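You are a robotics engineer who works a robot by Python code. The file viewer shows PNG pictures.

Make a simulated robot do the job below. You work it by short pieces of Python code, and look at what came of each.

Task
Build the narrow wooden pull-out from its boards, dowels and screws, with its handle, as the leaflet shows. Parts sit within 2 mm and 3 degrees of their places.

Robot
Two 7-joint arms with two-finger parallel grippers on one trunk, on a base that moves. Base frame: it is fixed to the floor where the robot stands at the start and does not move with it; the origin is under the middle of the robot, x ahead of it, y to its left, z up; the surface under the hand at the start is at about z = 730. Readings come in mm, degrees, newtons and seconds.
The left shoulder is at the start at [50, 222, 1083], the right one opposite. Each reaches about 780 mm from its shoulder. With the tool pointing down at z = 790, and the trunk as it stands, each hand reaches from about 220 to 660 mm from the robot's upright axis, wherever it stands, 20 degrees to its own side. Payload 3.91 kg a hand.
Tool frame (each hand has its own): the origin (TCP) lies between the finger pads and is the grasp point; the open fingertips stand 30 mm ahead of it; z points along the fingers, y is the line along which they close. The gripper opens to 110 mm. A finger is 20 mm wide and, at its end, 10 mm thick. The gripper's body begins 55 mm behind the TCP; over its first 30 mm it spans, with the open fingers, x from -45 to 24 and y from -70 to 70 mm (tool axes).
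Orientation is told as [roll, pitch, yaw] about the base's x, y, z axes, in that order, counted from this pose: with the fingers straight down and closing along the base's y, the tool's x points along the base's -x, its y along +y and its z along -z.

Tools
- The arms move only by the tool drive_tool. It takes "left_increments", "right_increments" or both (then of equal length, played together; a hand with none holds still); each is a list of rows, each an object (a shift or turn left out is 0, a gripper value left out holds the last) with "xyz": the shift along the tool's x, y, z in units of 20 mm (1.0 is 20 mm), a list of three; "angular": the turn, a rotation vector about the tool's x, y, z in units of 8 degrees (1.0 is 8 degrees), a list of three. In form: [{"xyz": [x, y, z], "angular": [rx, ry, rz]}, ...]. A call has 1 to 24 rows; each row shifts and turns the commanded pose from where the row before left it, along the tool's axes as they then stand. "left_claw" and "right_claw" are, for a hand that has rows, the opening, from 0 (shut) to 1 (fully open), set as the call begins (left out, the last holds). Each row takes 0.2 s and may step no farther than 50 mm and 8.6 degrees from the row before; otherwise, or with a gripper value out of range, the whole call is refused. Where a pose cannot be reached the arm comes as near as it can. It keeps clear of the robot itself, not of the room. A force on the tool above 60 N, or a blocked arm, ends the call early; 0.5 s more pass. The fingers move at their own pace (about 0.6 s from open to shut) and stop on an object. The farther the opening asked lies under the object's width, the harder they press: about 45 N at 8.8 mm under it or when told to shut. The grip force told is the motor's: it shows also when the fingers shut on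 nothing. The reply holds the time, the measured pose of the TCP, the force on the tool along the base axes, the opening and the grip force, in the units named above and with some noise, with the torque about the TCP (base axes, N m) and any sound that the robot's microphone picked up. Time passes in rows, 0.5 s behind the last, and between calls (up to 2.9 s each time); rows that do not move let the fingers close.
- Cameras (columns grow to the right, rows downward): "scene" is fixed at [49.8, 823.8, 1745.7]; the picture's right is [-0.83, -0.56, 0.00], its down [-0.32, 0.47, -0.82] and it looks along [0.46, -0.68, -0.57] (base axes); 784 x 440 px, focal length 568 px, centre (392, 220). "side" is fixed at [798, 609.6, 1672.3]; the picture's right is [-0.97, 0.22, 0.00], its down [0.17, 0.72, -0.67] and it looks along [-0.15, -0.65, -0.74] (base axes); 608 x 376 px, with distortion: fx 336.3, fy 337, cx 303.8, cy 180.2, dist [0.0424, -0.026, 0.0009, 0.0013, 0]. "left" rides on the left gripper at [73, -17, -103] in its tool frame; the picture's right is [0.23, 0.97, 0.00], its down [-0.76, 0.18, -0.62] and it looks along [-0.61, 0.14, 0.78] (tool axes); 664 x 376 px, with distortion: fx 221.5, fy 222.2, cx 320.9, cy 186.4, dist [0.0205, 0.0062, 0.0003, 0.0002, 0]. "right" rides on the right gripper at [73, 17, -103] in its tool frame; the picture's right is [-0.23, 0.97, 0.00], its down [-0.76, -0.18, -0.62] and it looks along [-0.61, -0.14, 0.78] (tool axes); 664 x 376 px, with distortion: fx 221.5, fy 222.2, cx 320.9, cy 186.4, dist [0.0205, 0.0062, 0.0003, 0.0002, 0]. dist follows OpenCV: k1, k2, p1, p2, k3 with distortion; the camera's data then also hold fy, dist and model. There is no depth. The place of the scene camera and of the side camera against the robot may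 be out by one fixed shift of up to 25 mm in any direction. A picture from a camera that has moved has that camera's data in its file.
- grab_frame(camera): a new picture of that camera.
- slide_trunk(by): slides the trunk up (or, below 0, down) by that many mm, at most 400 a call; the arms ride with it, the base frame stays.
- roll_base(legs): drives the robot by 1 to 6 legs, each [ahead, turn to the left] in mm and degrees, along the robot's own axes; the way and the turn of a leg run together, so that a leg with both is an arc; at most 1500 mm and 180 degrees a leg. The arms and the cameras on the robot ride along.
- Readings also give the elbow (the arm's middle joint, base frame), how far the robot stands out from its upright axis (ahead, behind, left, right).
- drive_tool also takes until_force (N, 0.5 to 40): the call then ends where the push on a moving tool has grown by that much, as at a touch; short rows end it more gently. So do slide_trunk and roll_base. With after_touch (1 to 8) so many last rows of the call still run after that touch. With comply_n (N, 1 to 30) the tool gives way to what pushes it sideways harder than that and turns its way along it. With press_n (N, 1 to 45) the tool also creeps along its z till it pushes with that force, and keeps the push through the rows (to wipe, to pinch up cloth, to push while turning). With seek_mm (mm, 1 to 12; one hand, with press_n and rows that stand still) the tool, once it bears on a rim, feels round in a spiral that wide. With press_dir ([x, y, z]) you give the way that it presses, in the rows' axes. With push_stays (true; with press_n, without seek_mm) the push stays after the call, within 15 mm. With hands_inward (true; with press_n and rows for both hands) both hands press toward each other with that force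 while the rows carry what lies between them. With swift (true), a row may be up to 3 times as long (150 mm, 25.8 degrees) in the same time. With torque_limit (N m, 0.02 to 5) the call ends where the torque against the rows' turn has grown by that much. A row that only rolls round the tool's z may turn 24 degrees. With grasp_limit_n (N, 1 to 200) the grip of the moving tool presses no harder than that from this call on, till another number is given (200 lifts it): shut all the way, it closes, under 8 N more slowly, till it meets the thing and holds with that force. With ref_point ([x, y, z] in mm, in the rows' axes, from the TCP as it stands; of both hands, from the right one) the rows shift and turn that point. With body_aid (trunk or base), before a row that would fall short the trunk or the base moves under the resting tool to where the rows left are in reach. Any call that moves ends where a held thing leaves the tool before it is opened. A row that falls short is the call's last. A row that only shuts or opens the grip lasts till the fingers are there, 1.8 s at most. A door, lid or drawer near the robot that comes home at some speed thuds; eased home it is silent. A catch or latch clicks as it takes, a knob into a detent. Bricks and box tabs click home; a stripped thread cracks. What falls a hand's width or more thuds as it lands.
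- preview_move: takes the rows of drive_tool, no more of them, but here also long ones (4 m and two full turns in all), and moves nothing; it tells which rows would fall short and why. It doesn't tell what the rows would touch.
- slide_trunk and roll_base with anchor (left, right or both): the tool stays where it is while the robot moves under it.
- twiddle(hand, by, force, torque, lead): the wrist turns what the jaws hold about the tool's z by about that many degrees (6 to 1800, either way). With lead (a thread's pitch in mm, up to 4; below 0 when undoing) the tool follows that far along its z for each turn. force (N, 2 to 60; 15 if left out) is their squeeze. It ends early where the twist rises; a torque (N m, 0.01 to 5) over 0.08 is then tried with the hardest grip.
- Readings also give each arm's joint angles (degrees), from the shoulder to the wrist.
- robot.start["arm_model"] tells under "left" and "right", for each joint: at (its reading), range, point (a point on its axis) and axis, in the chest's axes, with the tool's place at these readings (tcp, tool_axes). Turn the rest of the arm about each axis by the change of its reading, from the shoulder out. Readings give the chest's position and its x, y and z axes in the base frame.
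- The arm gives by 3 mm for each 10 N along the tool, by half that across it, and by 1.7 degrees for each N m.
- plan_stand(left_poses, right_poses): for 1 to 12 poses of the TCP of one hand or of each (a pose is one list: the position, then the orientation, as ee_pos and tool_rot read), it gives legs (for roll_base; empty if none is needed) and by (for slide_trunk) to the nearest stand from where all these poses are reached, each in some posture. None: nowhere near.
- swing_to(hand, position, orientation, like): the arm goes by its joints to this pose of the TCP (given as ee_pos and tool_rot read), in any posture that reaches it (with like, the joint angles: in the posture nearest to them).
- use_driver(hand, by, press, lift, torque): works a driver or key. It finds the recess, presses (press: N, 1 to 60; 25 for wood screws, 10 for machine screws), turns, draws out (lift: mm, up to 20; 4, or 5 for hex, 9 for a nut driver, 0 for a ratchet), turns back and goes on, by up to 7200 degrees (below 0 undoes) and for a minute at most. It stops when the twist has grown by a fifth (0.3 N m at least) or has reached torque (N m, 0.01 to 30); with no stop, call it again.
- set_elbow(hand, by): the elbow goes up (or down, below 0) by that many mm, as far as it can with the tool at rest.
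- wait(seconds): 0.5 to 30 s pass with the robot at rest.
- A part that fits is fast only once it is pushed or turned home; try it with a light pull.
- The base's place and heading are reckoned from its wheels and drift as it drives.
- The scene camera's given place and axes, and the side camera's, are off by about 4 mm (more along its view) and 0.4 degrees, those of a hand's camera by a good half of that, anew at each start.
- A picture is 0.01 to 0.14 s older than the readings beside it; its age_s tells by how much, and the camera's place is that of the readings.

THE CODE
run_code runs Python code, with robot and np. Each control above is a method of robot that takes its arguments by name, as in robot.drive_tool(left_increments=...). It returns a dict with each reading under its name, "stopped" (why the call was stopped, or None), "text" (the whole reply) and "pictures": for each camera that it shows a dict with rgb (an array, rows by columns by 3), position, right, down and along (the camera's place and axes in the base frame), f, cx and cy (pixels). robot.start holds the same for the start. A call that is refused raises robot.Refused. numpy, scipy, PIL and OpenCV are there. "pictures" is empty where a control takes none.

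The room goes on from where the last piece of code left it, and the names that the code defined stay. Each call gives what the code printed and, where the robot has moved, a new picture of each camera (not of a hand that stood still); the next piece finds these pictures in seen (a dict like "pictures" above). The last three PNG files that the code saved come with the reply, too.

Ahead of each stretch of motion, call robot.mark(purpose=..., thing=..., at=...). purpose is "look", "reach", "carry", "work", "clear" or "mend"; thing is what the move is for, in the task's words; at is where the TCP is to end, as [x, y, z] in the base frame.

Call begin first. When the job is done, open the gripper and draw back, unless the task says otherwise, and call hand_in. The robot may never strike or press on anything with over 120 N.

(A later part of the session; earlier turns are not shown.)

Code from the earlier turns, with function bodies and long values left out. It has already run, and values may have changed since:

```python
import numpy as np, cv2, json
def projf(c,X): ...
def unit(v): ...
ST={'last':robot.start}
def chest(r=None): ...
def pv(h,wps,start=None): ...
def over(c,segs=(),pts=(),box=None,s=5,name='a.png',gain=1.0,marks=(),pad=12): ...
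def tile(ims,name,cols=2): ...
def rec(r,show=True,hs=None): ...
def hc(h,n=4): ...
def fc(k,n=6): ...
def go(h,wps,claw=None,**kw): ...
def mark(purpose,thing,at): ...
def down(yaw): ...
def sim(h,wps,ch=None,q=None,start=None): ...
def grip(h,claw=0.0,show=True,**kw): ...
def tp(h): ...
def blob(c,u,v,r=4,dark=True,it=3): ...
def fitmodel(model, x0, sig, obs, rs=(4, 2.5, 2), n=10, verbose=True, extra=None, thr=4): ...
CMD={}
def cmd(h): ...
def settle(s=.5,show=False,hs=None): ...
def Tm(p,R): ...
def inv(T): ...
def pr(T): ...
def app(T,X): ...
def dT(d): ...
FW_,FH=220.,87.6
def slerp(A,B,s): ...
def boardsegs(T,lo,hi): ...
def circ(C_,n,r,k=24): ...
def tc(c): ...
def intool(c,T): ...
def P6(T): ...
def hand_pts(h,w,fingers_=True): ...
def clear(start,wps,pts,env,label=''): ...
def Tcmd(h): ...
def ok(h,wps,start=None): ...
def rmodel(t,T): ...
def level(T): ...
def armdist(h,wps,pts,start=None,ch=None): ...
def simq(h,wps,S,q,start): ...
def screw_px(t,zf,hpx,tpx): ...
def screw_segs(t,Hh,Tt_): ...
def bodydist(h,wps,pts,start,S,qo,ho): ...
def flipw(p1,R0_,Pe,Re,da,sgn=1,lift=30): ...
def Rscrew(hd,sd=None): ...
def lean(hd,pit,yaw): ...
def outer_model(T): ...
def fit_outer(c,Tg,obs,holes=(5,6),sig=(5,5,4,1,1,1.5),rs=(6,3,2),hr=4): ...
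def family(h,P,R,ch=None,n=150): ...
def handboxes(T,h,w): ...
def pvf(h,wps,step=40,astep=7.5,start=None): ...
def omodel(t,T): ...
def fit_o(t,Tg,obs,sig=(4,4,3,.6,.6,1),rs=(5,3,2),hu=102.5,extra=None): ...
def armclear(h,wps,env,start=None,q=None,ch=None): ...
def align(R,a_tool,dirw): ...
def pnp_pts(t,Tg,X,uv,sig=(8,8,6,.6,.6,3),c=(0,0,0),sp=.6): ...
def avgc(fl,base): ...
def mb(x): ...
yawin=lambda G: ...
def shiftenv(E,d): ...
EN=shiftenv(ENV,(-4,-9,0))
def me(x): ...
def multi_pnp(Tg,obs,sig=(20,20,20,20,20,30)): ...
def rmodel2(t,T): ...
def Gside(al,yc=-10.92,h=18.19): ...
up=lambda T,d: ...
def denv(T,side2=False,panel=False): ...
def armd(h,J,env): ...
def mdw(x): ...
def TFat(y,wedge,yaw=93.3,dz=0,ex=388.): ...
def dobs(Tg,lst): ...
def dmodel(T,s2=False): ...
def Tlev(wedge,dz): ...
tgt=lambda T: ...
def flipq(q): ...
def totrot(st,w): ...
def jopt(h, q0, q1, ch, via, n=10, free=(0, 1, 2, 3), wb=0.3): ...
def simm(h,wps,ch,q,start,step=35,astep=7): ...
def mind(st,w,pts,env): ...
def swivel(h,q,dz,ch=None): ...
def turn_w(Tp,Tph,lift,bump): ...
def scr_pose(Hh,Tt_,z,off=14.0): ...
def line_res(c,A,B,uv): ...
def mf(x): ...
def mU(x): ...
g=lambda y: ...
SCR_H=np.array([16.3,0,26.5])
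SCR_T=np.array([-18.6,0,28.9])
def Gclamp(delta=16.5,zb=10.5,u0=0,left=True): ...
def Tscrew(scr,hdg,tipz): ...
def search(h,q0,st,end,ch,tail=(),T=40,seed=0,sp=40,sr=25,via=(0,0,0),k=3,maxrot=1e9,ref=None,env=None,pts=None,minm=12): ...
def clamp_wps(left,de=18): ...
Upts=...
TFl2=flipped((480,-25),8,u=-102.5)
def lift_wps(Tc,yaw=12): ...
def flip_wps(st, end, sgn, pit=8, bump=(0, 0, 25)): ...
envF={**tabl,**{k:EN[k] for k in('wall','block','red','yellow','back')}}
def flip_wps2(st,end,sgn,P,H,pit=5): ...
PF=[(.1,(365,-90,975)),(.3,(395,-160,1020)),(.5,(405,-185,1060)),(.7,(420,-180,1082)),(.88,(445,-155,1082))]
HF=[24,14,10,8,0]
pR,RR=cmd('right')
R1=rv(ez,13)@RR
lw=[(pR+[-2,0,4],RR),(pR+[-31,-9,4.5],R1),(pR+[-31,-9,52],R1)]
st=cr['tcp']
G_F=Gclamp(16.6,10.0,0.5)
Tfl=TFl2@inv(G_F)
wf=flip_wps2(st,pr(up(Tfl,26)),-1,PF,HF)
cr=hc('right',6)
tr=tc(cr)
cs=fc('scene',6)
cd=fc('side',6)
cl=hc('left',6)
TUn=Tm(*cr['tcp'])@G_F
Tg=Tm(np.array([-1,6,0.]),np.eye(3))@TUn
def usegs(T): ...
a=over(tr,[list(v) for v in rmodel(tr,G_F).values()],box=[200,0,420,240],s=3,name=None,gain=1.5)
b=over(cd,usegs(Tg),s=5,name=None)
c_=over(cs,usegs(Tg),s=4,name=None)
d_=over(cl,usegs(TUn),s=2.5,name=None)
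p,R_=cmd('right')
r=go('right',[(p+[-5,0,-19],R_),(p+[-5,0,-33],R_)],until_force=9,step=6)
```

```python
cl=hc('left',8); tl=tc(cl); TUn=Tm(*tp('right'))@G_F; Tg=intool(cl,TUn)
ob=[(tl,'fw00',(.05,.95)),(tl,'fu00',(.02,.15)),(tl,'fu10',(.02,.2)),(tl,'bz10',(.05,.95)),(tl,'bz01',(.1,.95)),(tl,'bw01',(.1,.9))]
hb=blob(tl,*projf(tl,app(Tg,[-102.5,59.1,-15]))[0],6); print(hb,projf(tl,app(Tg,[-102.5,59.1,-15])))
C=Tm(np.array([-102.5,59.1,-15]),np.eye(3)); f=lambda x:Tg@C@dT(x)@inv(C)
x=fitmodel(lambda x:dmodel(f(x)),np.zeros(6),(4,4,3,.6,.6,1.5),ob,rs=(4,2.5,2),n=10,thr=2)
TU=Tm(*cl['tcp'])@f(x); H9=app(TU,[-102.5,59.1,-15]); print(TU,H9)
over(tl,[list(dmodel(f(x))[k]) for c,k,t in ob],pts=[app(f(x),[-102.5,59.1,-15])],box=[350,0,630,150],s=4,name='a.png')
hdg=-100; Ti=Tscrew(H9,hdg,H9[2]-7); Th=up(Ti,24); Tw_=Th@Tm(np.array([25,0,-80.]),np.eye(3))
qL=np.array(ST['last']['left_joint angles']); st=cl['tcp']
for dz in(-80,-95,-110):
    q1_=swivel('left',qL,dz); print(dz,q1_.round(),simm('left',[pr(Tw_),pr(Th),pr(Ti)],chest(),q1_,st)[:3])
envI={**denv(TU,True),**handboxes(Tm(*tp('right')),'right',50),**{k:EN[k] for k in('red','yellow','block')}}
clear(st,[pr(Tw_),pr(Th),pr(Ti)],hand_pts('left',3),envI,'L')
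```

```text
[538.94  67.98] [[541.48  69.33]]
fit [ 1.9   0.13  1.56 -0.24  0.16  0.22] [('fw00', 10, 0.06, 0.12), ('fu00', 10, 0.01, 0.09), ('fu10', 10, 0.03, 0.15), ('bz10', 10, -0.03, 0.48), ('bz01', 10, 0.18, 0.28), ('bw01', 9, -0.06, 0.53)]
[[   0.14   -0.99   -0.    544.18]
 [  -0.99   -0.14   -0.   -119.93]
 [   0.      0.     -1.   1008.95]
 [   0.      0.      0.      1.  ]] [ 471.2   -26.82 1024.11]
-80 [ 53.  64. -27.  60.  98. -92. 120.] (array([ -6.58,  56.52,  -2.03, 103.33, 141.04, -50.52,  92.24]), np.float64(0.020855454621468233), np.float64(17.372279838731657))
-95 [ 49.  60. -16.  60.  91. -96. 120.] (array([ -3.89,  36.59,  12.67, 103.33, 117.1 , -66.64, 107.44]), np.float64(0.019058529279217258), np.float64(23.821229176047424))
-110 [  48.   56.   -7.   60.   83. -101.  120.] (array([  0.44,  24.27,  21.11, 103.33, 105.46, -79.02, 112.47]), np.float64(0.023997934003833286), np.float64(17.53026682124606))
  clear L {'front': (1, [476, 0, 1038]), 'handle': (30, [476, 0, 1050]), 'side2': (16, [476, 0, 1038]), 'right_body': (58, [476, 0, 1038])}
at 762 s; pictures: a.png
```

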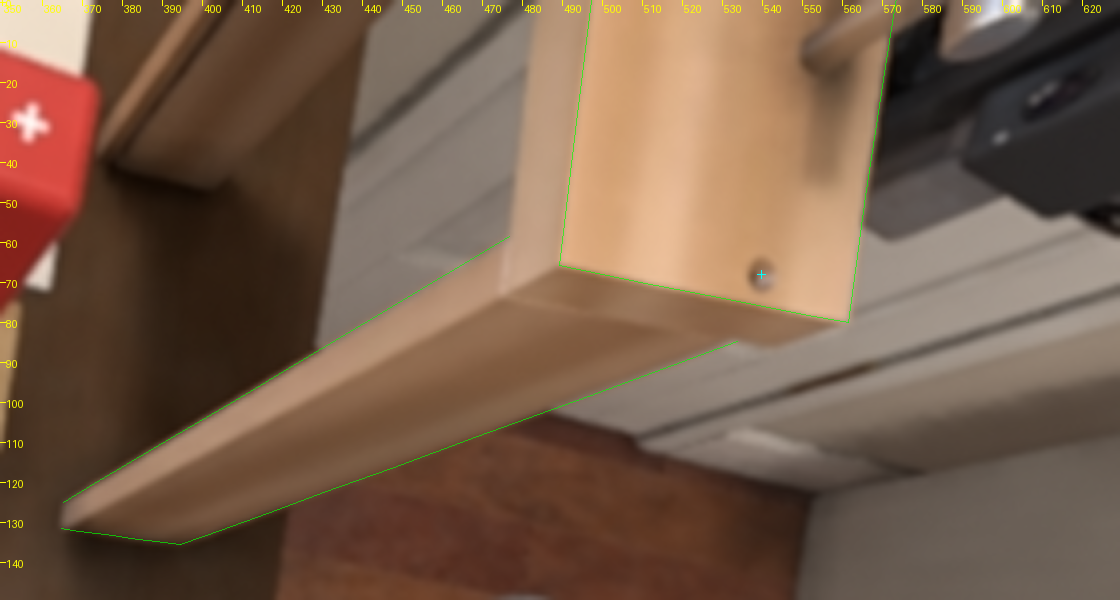

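```python
mark('carry','wood screw',Ti[:3,3])
r=rec(robot.set_elbow(hand='left',by=-95),True,['left']); CMD.pop('left',None)
sy=np.sign(Th[0,1]); TA=Th@Tm(np.array([4,sy*32,-8.]),np.eye(3))
st=cmd('left'); w=[((st[0]+TA[:3,3])/2+[0,12,22],slerp(st[1],TA[:3,:3],.6)),pr(TA)]
q,e,mm,els=simm('left',w+[pr(Th),pr(Ti)],chest(),ST['last']['left_joint angles'],st); print(q.round(),e,mm)
clear(st,w,hand_pts('left',3),envI,'L')
assert e<1 and mm>8 and ok('left',w+[pr(Th),pr(Ti)])
go('left',w,pad=1)
cl=hc('left',10); tl=tc(cl); Tg=intool(cl,TU)
over(tl,[list(v) for v in omodel(tl,Tg).values()]+screw_segs(tl,SCR_H,SCR_T),pts=[app(Tg,[-102.5,59.1,-15])],box=[270,60,460,220],s=6,name='a.png')
```

```text
t=764.0 stopped=None
  L p=[ 676.3  136.  1081.9] rpy=[ 5.7 38.4 96.1] F=[-0.5, -0.1, 0.4] T=[0.01, -0.03, -0.01] w=2.8 g=19.5 q=[50, 62, -20, 60, 93, -94, 120] el=[416, 329, 1148]
  | stops so far: 2, the hardest at 65 N
[ -5.  41.  10. 103. 121. -63. 105.] 0.0238308356784208 24.076860705551653
  clear L {'front': (30, [509, 2, 1066]), 'handle': (40, [509, 2, 1066]), 'side2': (45, [509, 2, 1066])}
t=766.5 stopped=None
  L p=[ 508.7    3.3 1067.2] rpy=[-2.3 86.1 77.8] F=[0.5, 0.3, 0.3] T=[0.02, 0.01, 0.01] w=2.8 g=19.4 q=[2, 43, 10, 98, 122, -66, 108] el=[306, 344, 1016]
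  | stops so far: 2, the hardest at 65 N
  err left [ 0.12 -0.97 -1.03] 0.21
at 767 s; pictures: scene, left, side, a.png
```

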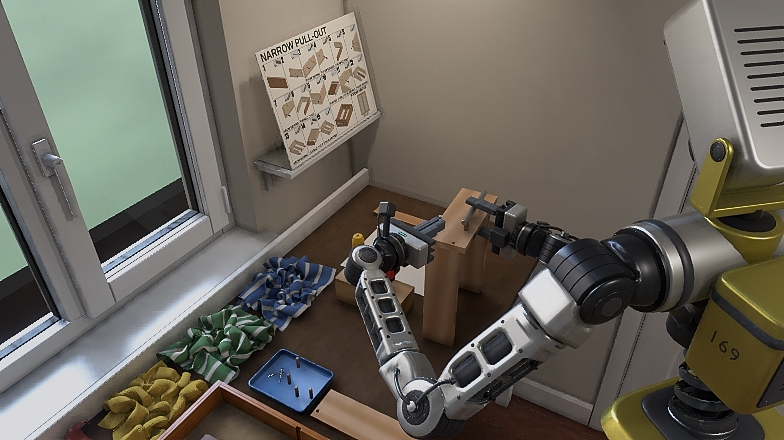

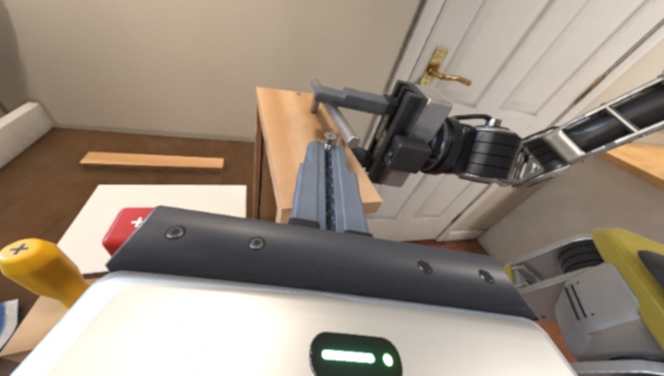

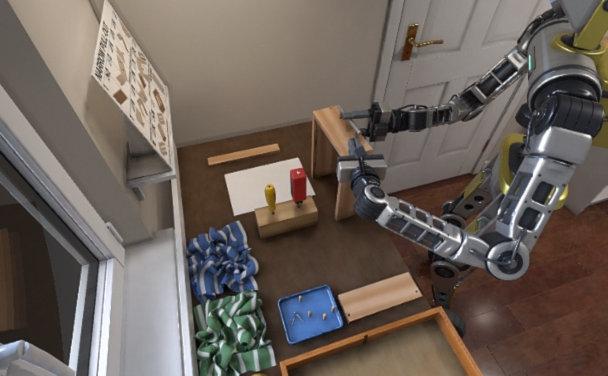

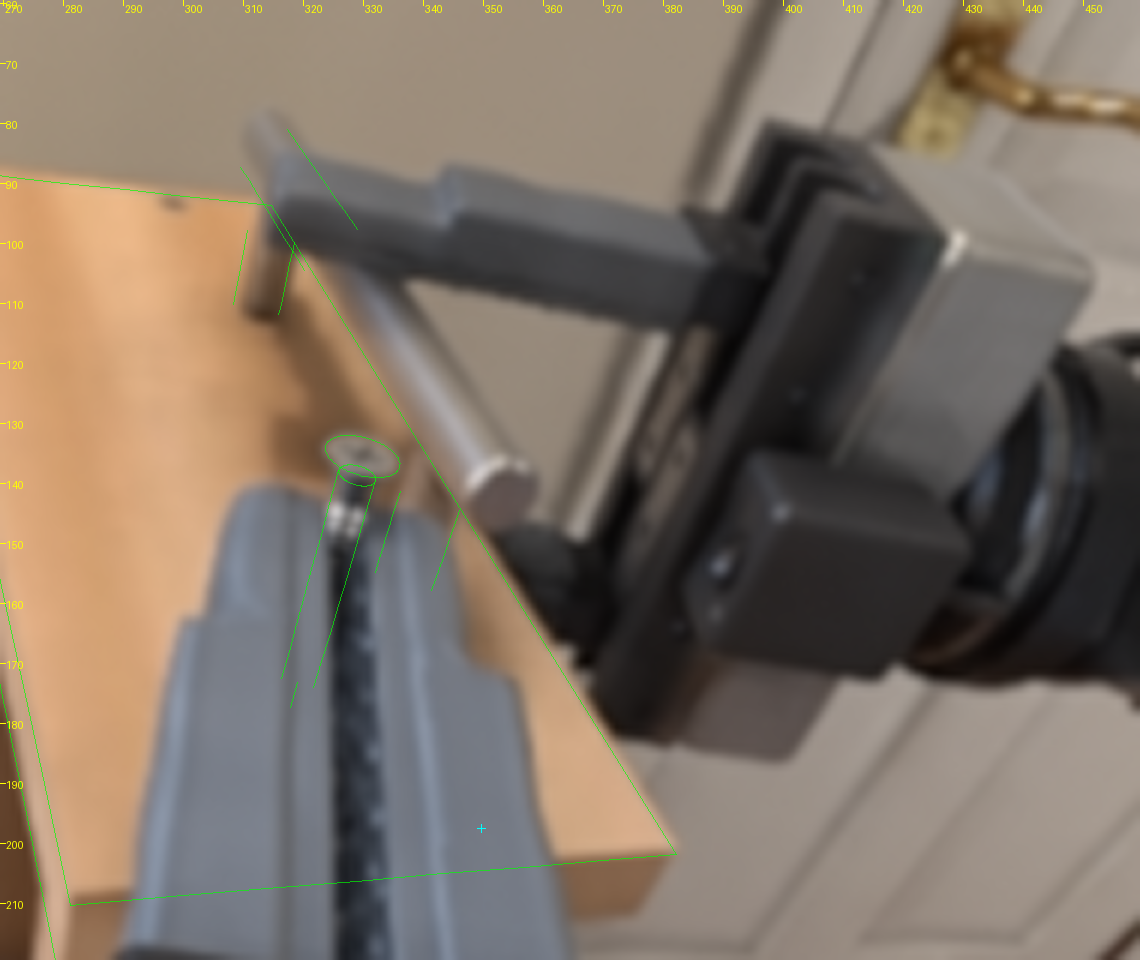

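```python
obsA=[(0,(.05,.97)),(1,(.02,.1)),(1,(.82,.98)),(2,(.02,.22)),(3,(.15,.92))]
Tf=fit_o(tl,Tg,obsA,sig=(4,4,3,.6,.6,1),rs=(4,2.5,2),hu=-102.5); Ht=app(Tf,[-102.5,59.1,-15]); print(Ht,app(Tm(*cl['tcp']),Ht),'normal',-Tf[:3,2])
over(tl,[list(v) for v in outer_model(Tf).values()],pts=[Ht,app(Tf,[102.5,59.1,-15])],box=[245,75,400,220],s=6,name='a.png')
def screw_to(Ht,nrm,gap):  # new tool pose: the screw's tip gap above the hole, its axis along the normal
    R_=align(np.eye(3),unit(SCR_H-SCR_T),nrm) if np.degrees(np.arccos(unit(SCR_H-SCR_T)@nrm))>.8 else np.eye(3)
    return Tcmd('left')@Tm(Ht+nrm*gap-R_@SCR_T,R_)
Tn_=screw_to(Ht,-Tf[:3,2],6); print(P6(Tn_),P6(Tcmd('left')))
w=[pr(up(Tn_,10)),pr(Tn_)]; w[0]=(w[0][0]+[6,2,0],w[0][1])
assert ok('left',w)
go('left',w,step=20,pad=1)
cl2=hc('left',10); tl2=tc(cl2); Tg2=inv(Tn_)@Tm(*pr(Tm(*cl['tcp'])))@Tf
Tg2=Tm(SCR_T-unit(SCR_H-SCR_T)*6-Ht,np.eye(3))@Tf
over(tl2,[list(v) for v in omodel(tl2,Tg2).values()]+screw_segs(tl2,SCR_H,SCR_T),box=[210,55,390,220],s=6,name='b.png')
```

```text
fit [-3.52 -4.26 -5.6  -0.64 -0.81  1.1 ] [(0, 12, 0.01, 0.66), (1, 11, 0.04, 0.11), (1, 12, -0.04, 0.07), (2, 12, 0.14, 0.55), (3, 12, -0.09, 0.4)]
[-35.28  29.16  34.13] [ 474.93  -22.73 1029.7 ] normal [ 1.   -0.02 -0.06]
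[479.90669435498427, 3.057928042603371, 1055.443212531246, 14.56024748679156, 85.38533928576686, 94.52043693058579] [508.8391908214948, 2.3466293644029887, 1066.1901570318225, -5.088887490341627e-14, 86.0660824854426, 79.99999999999994]
t=770.6 stopped=None
  L p=[ 479.8    2.2 1055.6] rpy=[12.9 85.3 92.8] F=[0.3, -0.3, -0.1] T=[0.03, -0.02, -0.01] w=2.8 g=19.4 q=[-4, 42, 12, 104, 121, -64, 110] el=[286, 357, 1009]
  | stops so far: 2, the hardest at 65 N
  err left [ 0.09  0.83 -0.13] 0.16
at 772 s; pictures: scene, left, side, a.png, b.png
```

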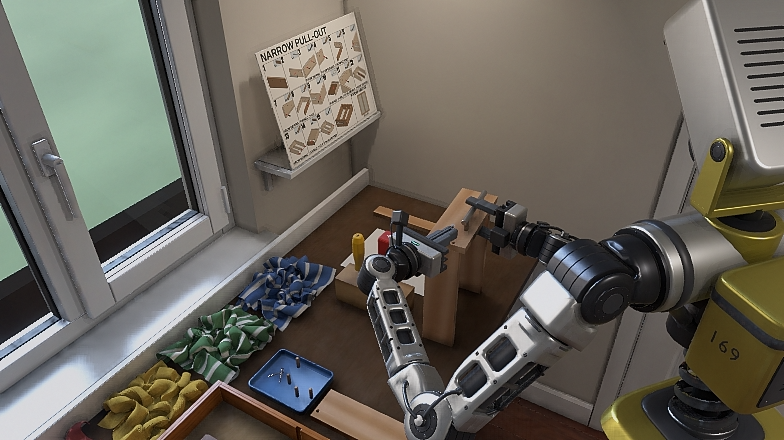

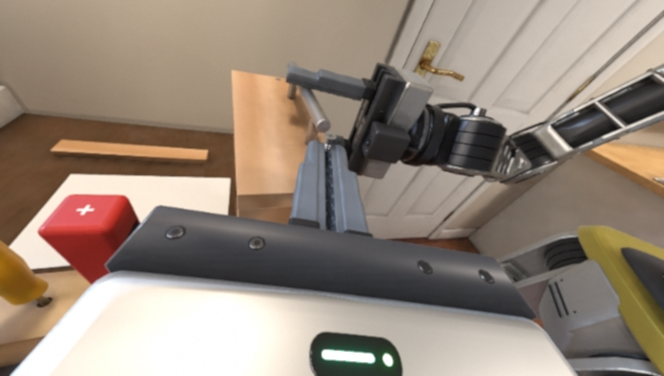

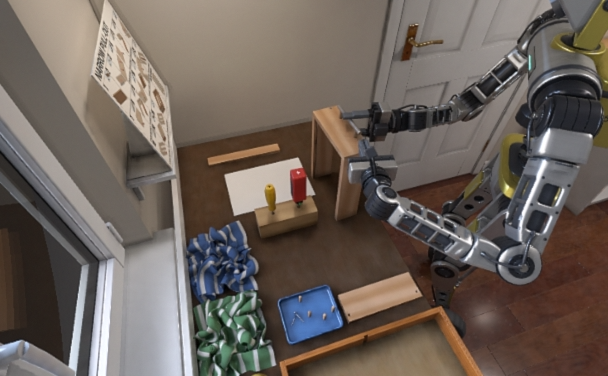

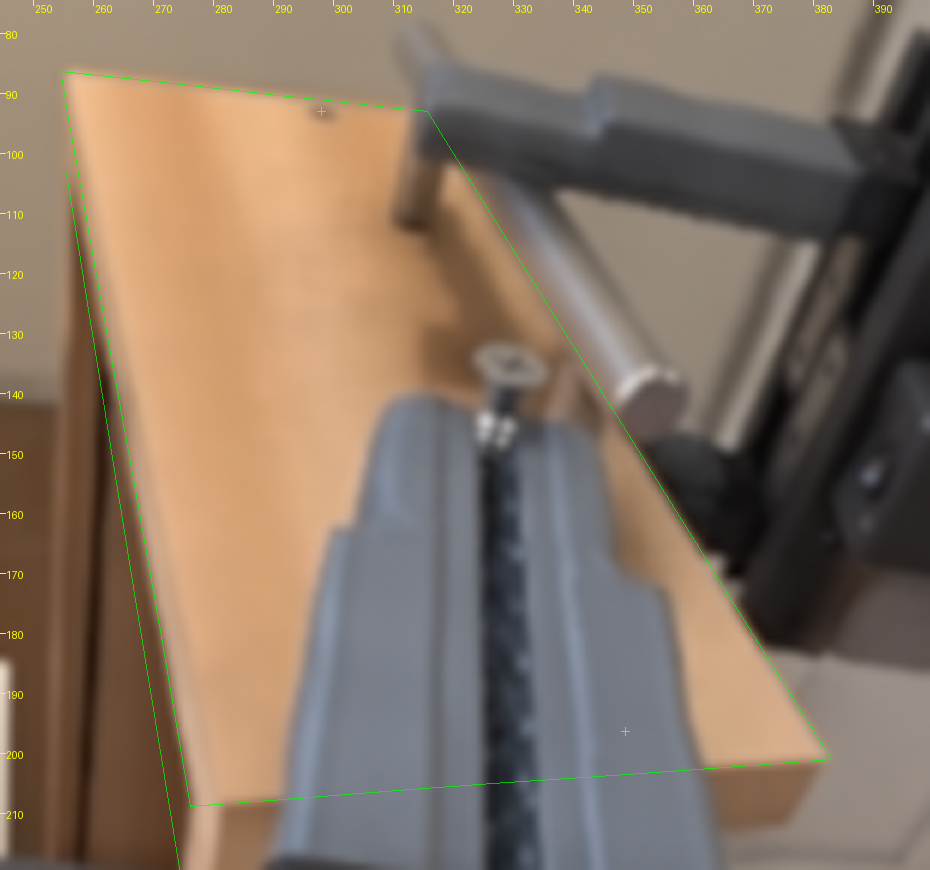

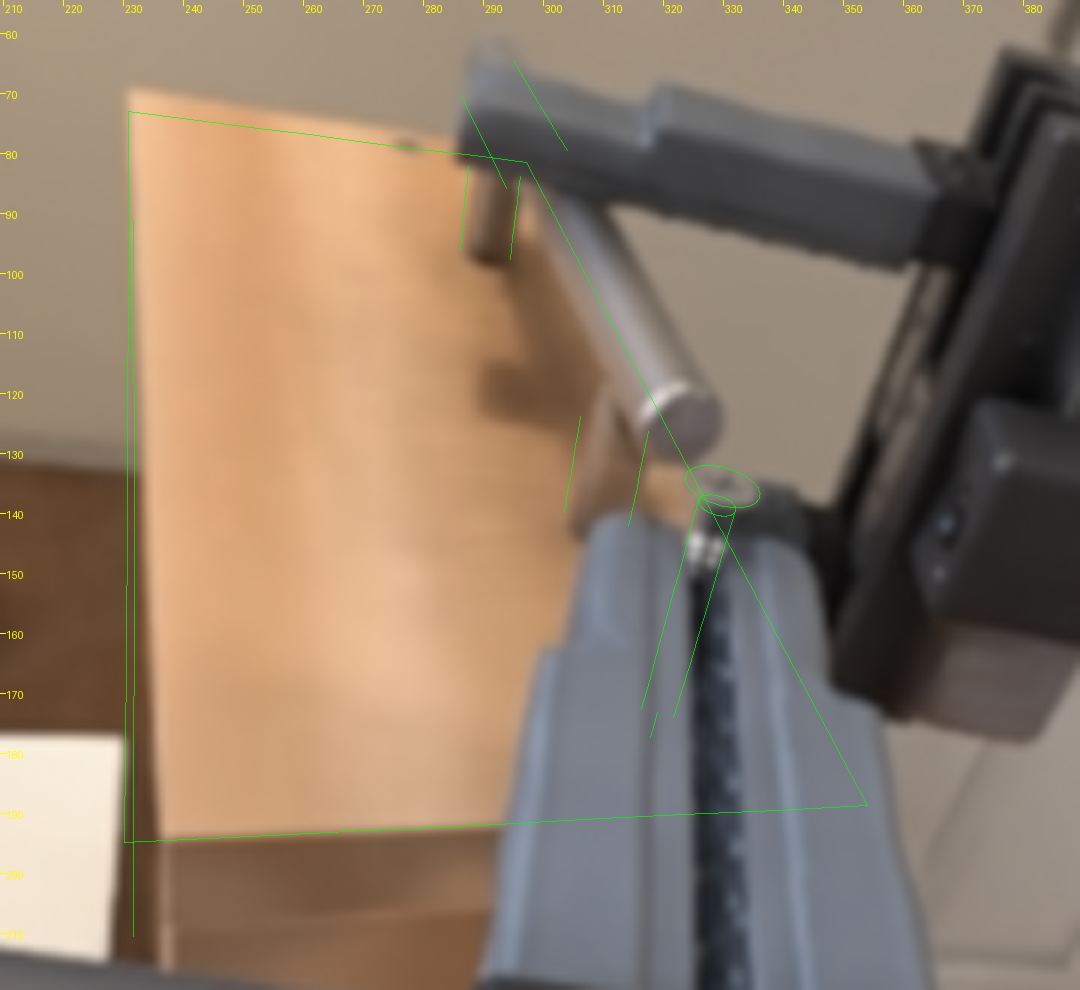

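```python
TA_c=TA.copy(); Mv=inv(Tcmd('left'))@TA_c   # picture A's tool frame seen in the present one
Tg1=intool(cl,TU)
C=Tm(np.array([-102.5,59.1,-15]),np.eye(3))
fA=lambda x:Tg1@C@dT(x[:6])@inv(C); fB=lambda x:dT(np.r_[x[6:9],x[9:12]])@Mv@fA(x)
def mm_(x):
    E={('A',k):v for k,v in omodel(tl,fA(x)).items()}; E.update({('B',k):v for k,v in omodel(tl2,fB(x)).items()}); return E
ob=[(tl,('A','low'),(.45,.95)),(tl,('A',1),(.02,.1)),(tl,('A',1),(.82,.98)),(tl,('A',2),(.02,.22)),(tl,('A',3),(.35,.95)),
    (tl2,('B',0),(.05,.97)),(tl2,('B',1),(.02,.45)),(tl2,('B',3),(.35,.95)),(tl2,('B','p0'),(.1,.7)),(tl2,('B','p1'),(.1,.7))]
s6A=blob(tl,298,93.2,3); s6B=blob(tl2,277.2,78.8,3)
x=fitmodel(mm_,np.zeros(12),(4,4,3,.5,.5,1,.6,.6,.6,.25,.25,.25),ob,rs=(3.5,2,1.5),n=12,thr=3,extra=lambda x:np.r_[projf(tl,app(fA(x),[102.5,59.1,-15]))[0]-s6A,projf(tl2,app(fB(x),[102.5,59.1,-15]))[0]-s6B]/.3)
Tf=fB(x); Ht=app(Tf,[-102.5,59.1,-15]); print('hole',Ht,'tip',SCR_T,'normal',-Tf[:3,2],app(Tm(*cl2['tcp']),Ht))
a=over(tl,[list(v) for v in omodel(tl,fA(x)).values()],box=[245,65,400,220],s=6,name=None)
b=over(tl2,[list(v) for v in omodel(tl2,Tf).values()]+[circ(app(Tf,[-48,66.3,-15]),Tf[:3,2],5),circ(app(Tf,[48,66.3,-15]),Tf[:3,2],5)],box=[215,55,370,210],s=6,name=None); tile([a,b],'a.png')
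```

```text
fit [-0.41 -0.41 -1.96  0.14 -0.2   0.47 -0.11 -0.39 -0.49  0.15  0.07  0.08] [(('A', 'low'), 12, -0.02, 0.28), (('A', 1), 12, -0.03, 0.13), (('A', 1), 12, 0.0, 0.07), (('A', 2), 12, 0.11, 0.51), (('A', 3), 12, -0.0, 0.11), (('B', 0), 12, 0.07, 0.14), (('B', 1), 11, 0.01, 0.05), (('B', 3), 12, 0.05, 0.15), (('B', 'p0'), 12, -0.26, 0.18), (('B', 'p1'), 12, 0.4, 0.0)]
hole [-28.     2.13  33.28] tip [-18.6   0.   28.9] normal [ 1.    0.02 -0.08] [ 471.7   -27.79 1025.22]
at 772 s; pictures: a.png
```

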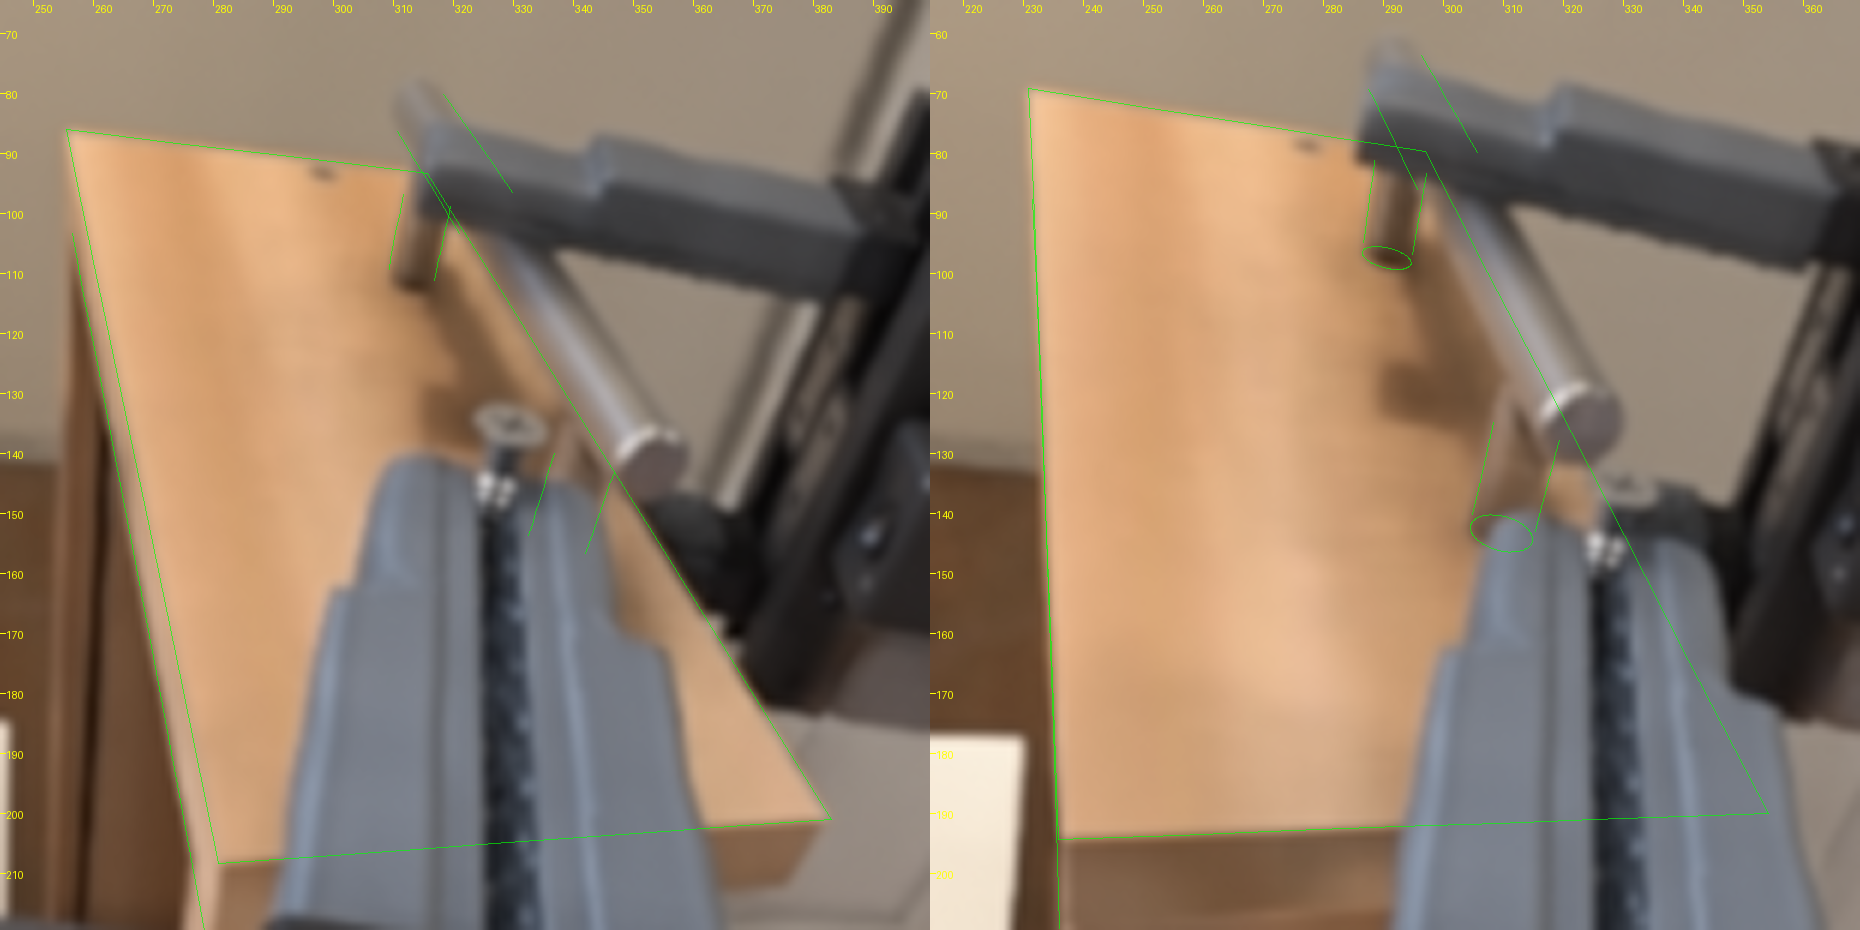

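```python
Hq=Ht+np.array([-.4,0,.5]); nr=-Tf[:3,2]
Ta=screw_to(Hq,nr,3); Tb=screw_to(Hq,nr,-7.3)
assert ok('left',[pr(Ta),pr(Tb)])
mark('work','wood screw',Tb[:3,3])
go('left',[pr(Ta)],step=8,show=False)
r=go('left',[pr(Tb)],until_force=2.0,step=2.5,pad=1)
cl3=hc('left',8); tl3=tc(cl3); print('short of the aim',Tb[:3,3]-cl3['tcp'][0])
cd=fc('side',6); cs=fc('scene',6)
a=over(tl3,screw_segs(tl3,SCR_H,SCR_T),box=[290,110,370,190],s=9,name=None)
u=projf(cs,H9+[0,6,10])[0]; b=over(cs,[],box=[int(u[0])-25,int(u[1])-25,int(u[0])+25,int(u[1])+25],s=14,name=None)
u=projf(cd,H9+[0,6,10])[0]; c_=over(cd,[],box=[int(u[0])-25,int(u[1])-25,int(u[0])+25,int(u[1])+25],s=14,name=None)
tile([a,b,c_],'a.png',3)
```

```text
t=776.2 stopped=stopped in row 5 (left hand): the force on the tool changed by as much as was asked; the commanded pose now lies on the row's line, as far along as the tool got
  L p=[ 475.3    0.1 1039.8] rpy=[ 2.8 85.7 82.8] F=[0.2, -0.9, -0.2] T=[0.01, 0.01, -0.01] w=2.8 g=19.8 q=[-4, 40, 11, 104, 120, -64, 106] el=[278, 352, 1004]
  | stops so far: 2, the hardest at 65 N | stopped in row 5 (left hand): the force on the tool changed by as much as was asked; the commanded pose now lies on the row's line, as far along as the tool got
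  err left [ 1.2 -0.4 -2. ] 0.26
short of the aim [ 1.19 -0.39 -2.01]
at 778 s; pictures: scene, left, side
```

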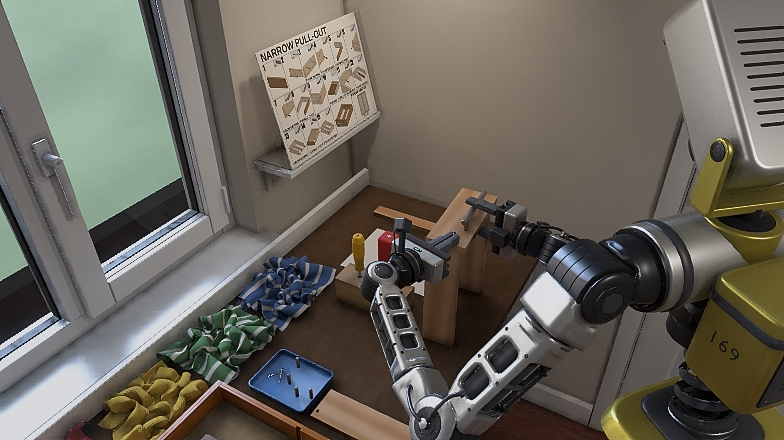

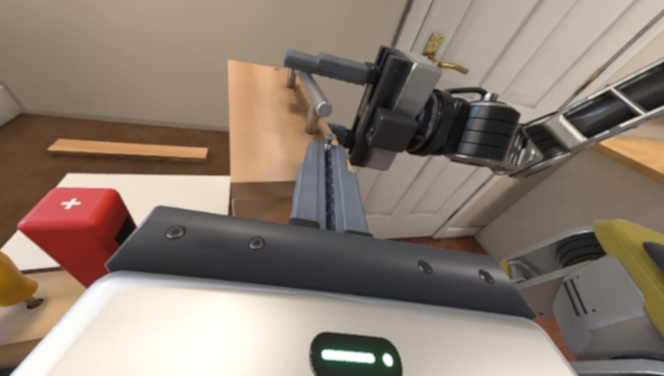

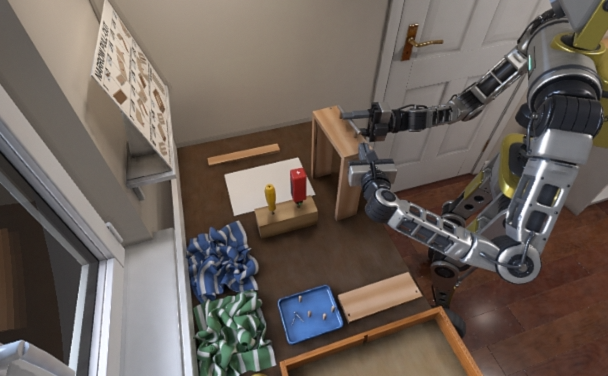

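View /workdir/runs/start0/a.png

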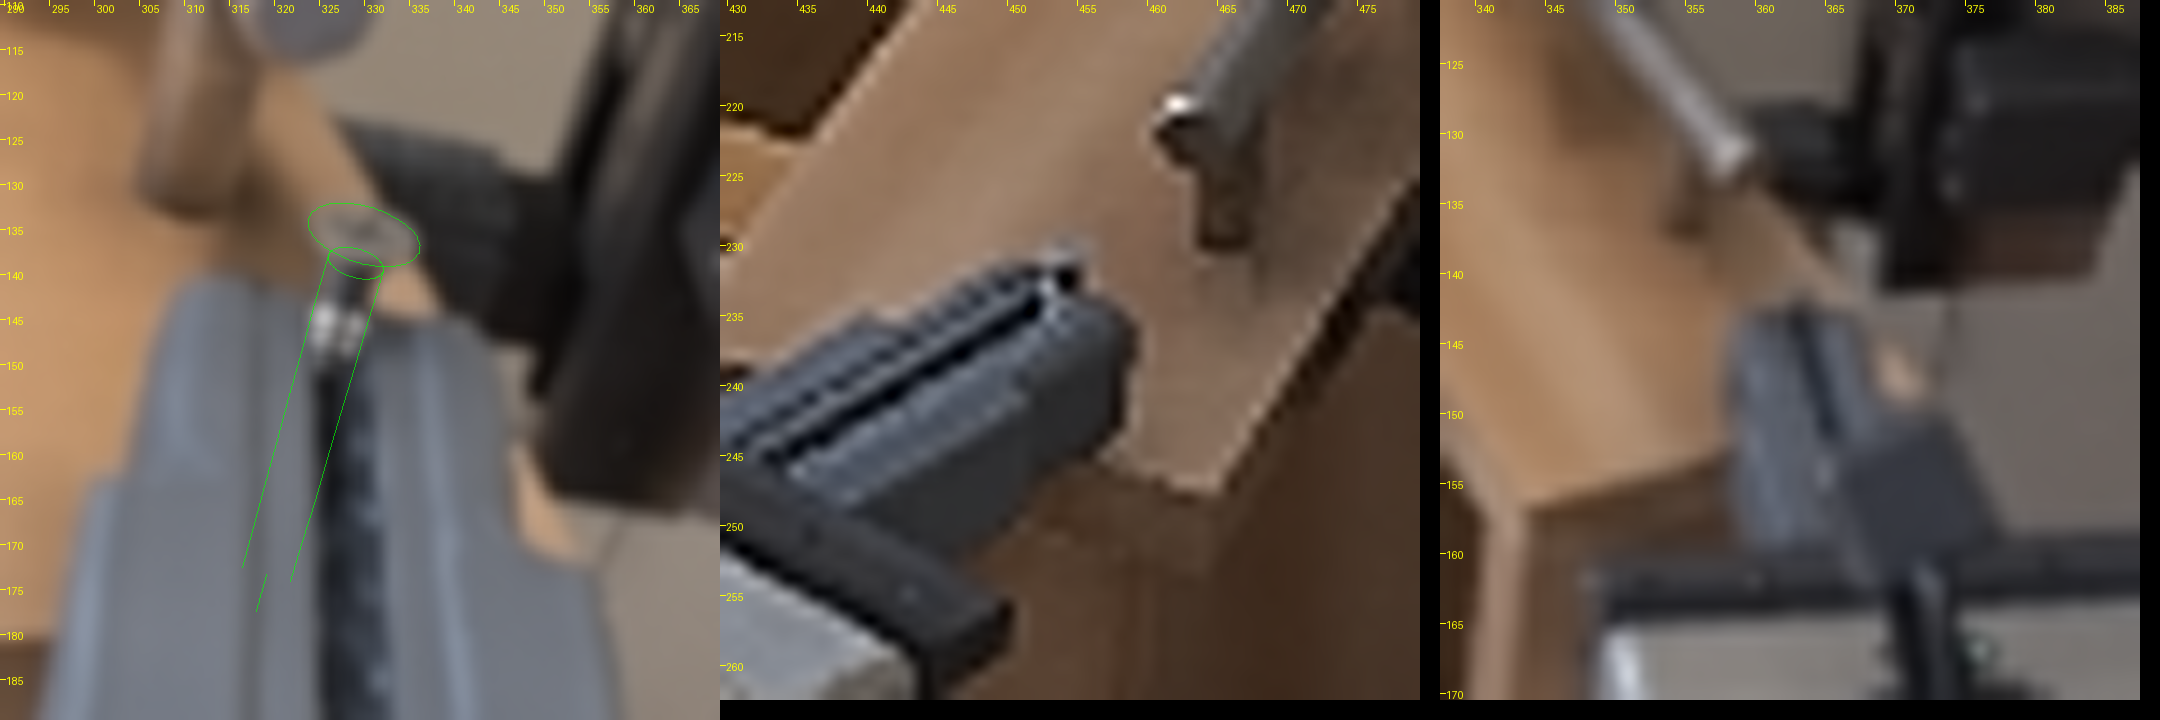

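```python
Tg3=inv(Tb)@Tn_@Tf; Tg3=Tm(np.array([-2,0,0.]),np.eye(3))@Tg3
s6=blob(tl3,*projf(tl3,app(Tg3,[102.5,59.1,-15]))[0],3)
Tf3=fit_o(tl3,Tg3,[(0,(.05,.97)),(1,(.02,.45)),(3,(.35,.95)),('p0',(.1,.7)),('p1',(.1,.7))],sig=(2,2,2,.2,.2,.3),rs=(3,2,1.5),hu=-102.5,extra=lambda T:(projf(tl3,app(T,[102.5,59.1,-15]))[0]-s6)/.3)
print(app(Tf3,[-102.5,59.1,-15]),app(inv(Tf3),[SCR_T,SCR_H]))
over(tl3,[list(v) for v in omodel(tl3,Tf3).values()]+screw_segs(tl3,SCR_H,SCR_T),box=[215,45,370,200],s=6,name='b.png')
```

```text
fit [-0.22  0.46  0.02 -0.01  0.1  -0.19] [(0, 12, -0.01, 0.06), (1, 12, 0.01, 0.09), (3, 12, 0.04, 0.13), ('p0', 12, -0.21, 0.08), ('p1', 12, 0.26, 0.11)]
[-12.94   0.5   27.83] [[-101.71   58.83   -9.28]
 [-101.65   58.84  -44.26]]
at 778 s; pictures: b.png
```

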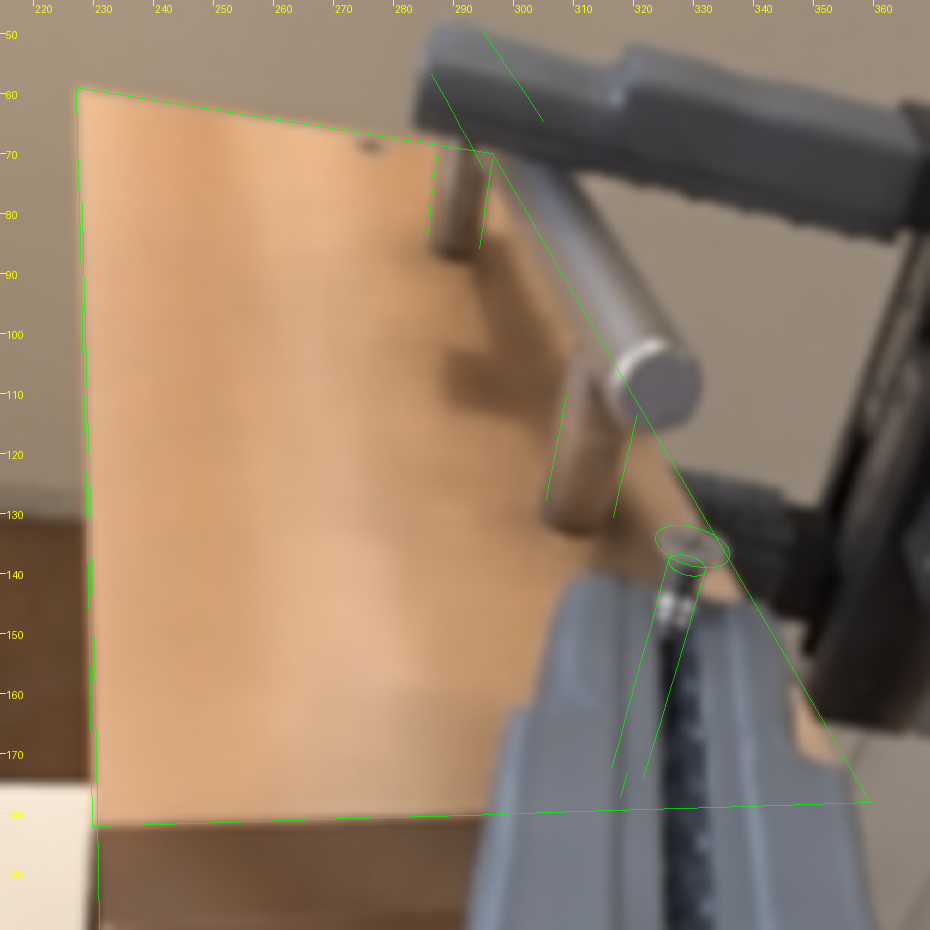

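```python
CMD['left']=cl3['tcp']; p,R_=cmd('left')
r=go('left',[(p+R_@np.array([0,0,.3])+[0,0,-2.7],R_)],until_force=4.5,step=1.2,pad=1)
settle(.5,True,['left'])
cl4=hc('left',8); tl4=tc(cl4); Tg4=Tm(np.array([2.3,0,0.]),np.eye(3))@Tf3
s6=blob(tl4,*projf(tl4,app(Tg4,[102.5,59.1,-15]))[0],3)
Tf4=fit_o(tl4,Tg4,[(0,(.05,.97)),(1,(.02,.45)),(3,(.35,.95)),('p0',(.1,.7)),('p1',(.1,.7))],sig=(2,2,2,.2,.2,.3),rs=(3,2,1.5),hu=-102.5,extra=lambda T:(projf(tl4,app(T,[102.5,59.1,-15]))[0]-s6)/.3)
print(app(Tf4,[-102.5,59.1,-15]),app(inv(Tf4),[SCR_T,SCR_H]))
over(tl4,screw_segs(tl4,SCR_H,SCR_T),box=[290,110,370,190],s=8,name='b.png')
```

```text
t=781.5 stopped=None
  L p=[ 476.4    0.5 1038.2] rpy=[ 3.  85.7 83. ] F=[0.3, 0.9, -0.3] T=[0.01, 0.01, 0.03] w=2.8 g=19.4 q=[-4, 40, 11, 103, 120, -64, 106] el=[279, 349, 1002]
  | stops so far: 2, the hardest at 65 N
  err left [-1.07 -0.79 -1.06] 0.04
t=782.1 stopped=None
  L p=[ 476.4    0.5 1038.4] rpy=[ 3.  85.7 83. ] F=[-0.5, -0.3, -0.8] T=[0.03, 0.04, 0.0] w=2.8 g=19.4 q=[-4, 40, 11, 103, 120, -64, 106] el=[279, 349, 1002]
  | stops so far: 2, the hardest at 65 N
fit [0.23 0.1  0.14 0.03 0.01 0.02] [(0, 12, 0.01, 0.08), (1, 12, 0.0, 0.08), (3, 12, 0.04, 0.1), ('p0', 12, -0.19, 0.08), ('p1', 12, 0.23, 0.06)]
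[-10.76   0.53  28.09] [[-102.1    58.68   -7.12]
 [-102.03   58.67  -42.11]]
at 783 s; pictures: scene, side, b.png
```

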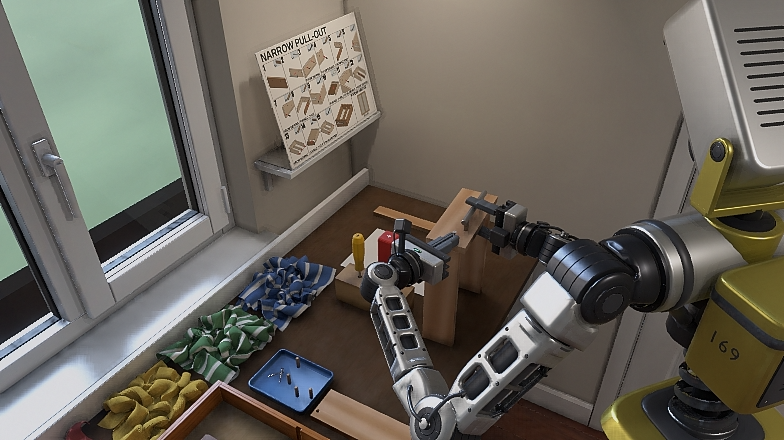

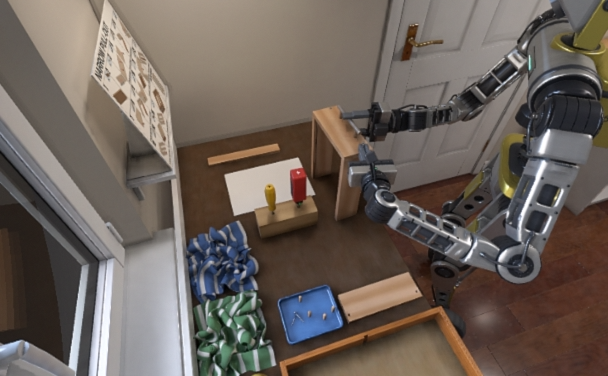

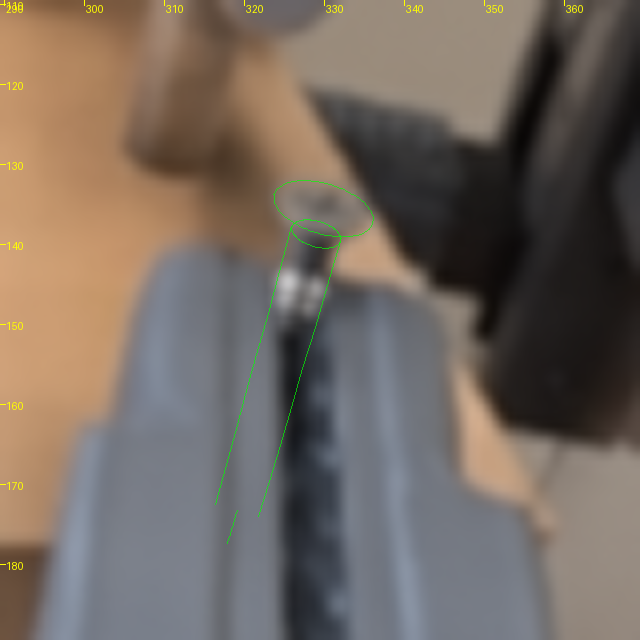

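```python
mark('clear','wood screw',tp('left')[0]+[8,45,25])
grip('left',0.115,grasp_limit_n=200)
cl=hc('left',6); tl=tc(cl); CMD['left']=cl['tcp']
Hh=app(Tf4,[-102.5,59.1,-15-19]); over(tl,[circ(Hh,Tf4[:3,2],4)],box=[290,110,370,190],s=8,name='b.png')
p,R_=cmd('left'); qL=np.array(ST['last']['left_joint angles'])
w0_=[(p+R_@np.array([6,0,-22.]),R_)]
Pd_=np.array([648.3,-47.3,906.5])
envI={**denv(TU,True),**handboxes(Tm(*tp('right')),'right',50),**{k:EN[k] for k in('red','yellow','block')}}
HPo=hand_pts('left',80)[::3]
q0=sim('left',w0_)
OL={}
for nm,yaw,ref in(('mirror',92.6,None),('same',-87.4,[0,0,-1])):
    Rg=down(yaw); end=(Pd_+[0,0,105],Rg); print(nm)
    OL[nm]=search('left',q0,w0_[0],end,chest(),[(Pd_,Rg)],T=20,via=(25,55,50),sp=20,sr=15,ref=ref,env=envI,pts=HPo,minm=5)
```

```text
t=783.5 stopped=None
  L p=[ 476.4    0.5 1038.4] rpy=[ 2.9 85.7 82.8] F=[-0.3, -1.4, -0.2] T=[0.0, 0.0, 0.0] w=12.9 g=0.2 q=[-4, 40, 11, 103, 120, -64, 106] el=[279, 349, 1002]
  | stops so far: 2, the hardest at 65 N
  sim left q [ -7.  41.  15. 104. 123. -66. 106.] err 0.0 minmargin 40 elbow [ 275.  363. 1011.] y 363.0 363.0 zmin 1011.0
mirror
  89 215 15 [ 65.  27. -55.  40.  58. -87. 137.] [ 431.  141. 1125.] 15
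  90 210 15 [ 64.  27. -54.  40.  57. -87. 137.] [ 431.  140. 1124.] 10
  87 233 16 [ 65.  27. -56.  40.  59. -86. 137.] [ 432.  141. 1126.] 16
  89 221 14 [ 64.  26. -52.  40.  56. -87. 136.] [ 430.  140. 1122.] 12
  89 236 16 [ 65.  27. -56.  40.  60. -86. 137.] [ 432.  142. 1127.] 19
  90 229 15 [ 65.  27. -55.  40.  58. -86. 137.] [ 431.  141. 1125.] 26
185 of 228
same
  181 198 7 [ 64.  26. -53.  40.  57. -87. -43.] [ 430.  140. 1123.] 16
  203 221 14 [ 64.  26. -52.  40.  55. -87. -44.] [ 429.  139. 1121.] 16
2 of 100
at 785 s; pictures: scene, left, side, b.png
```

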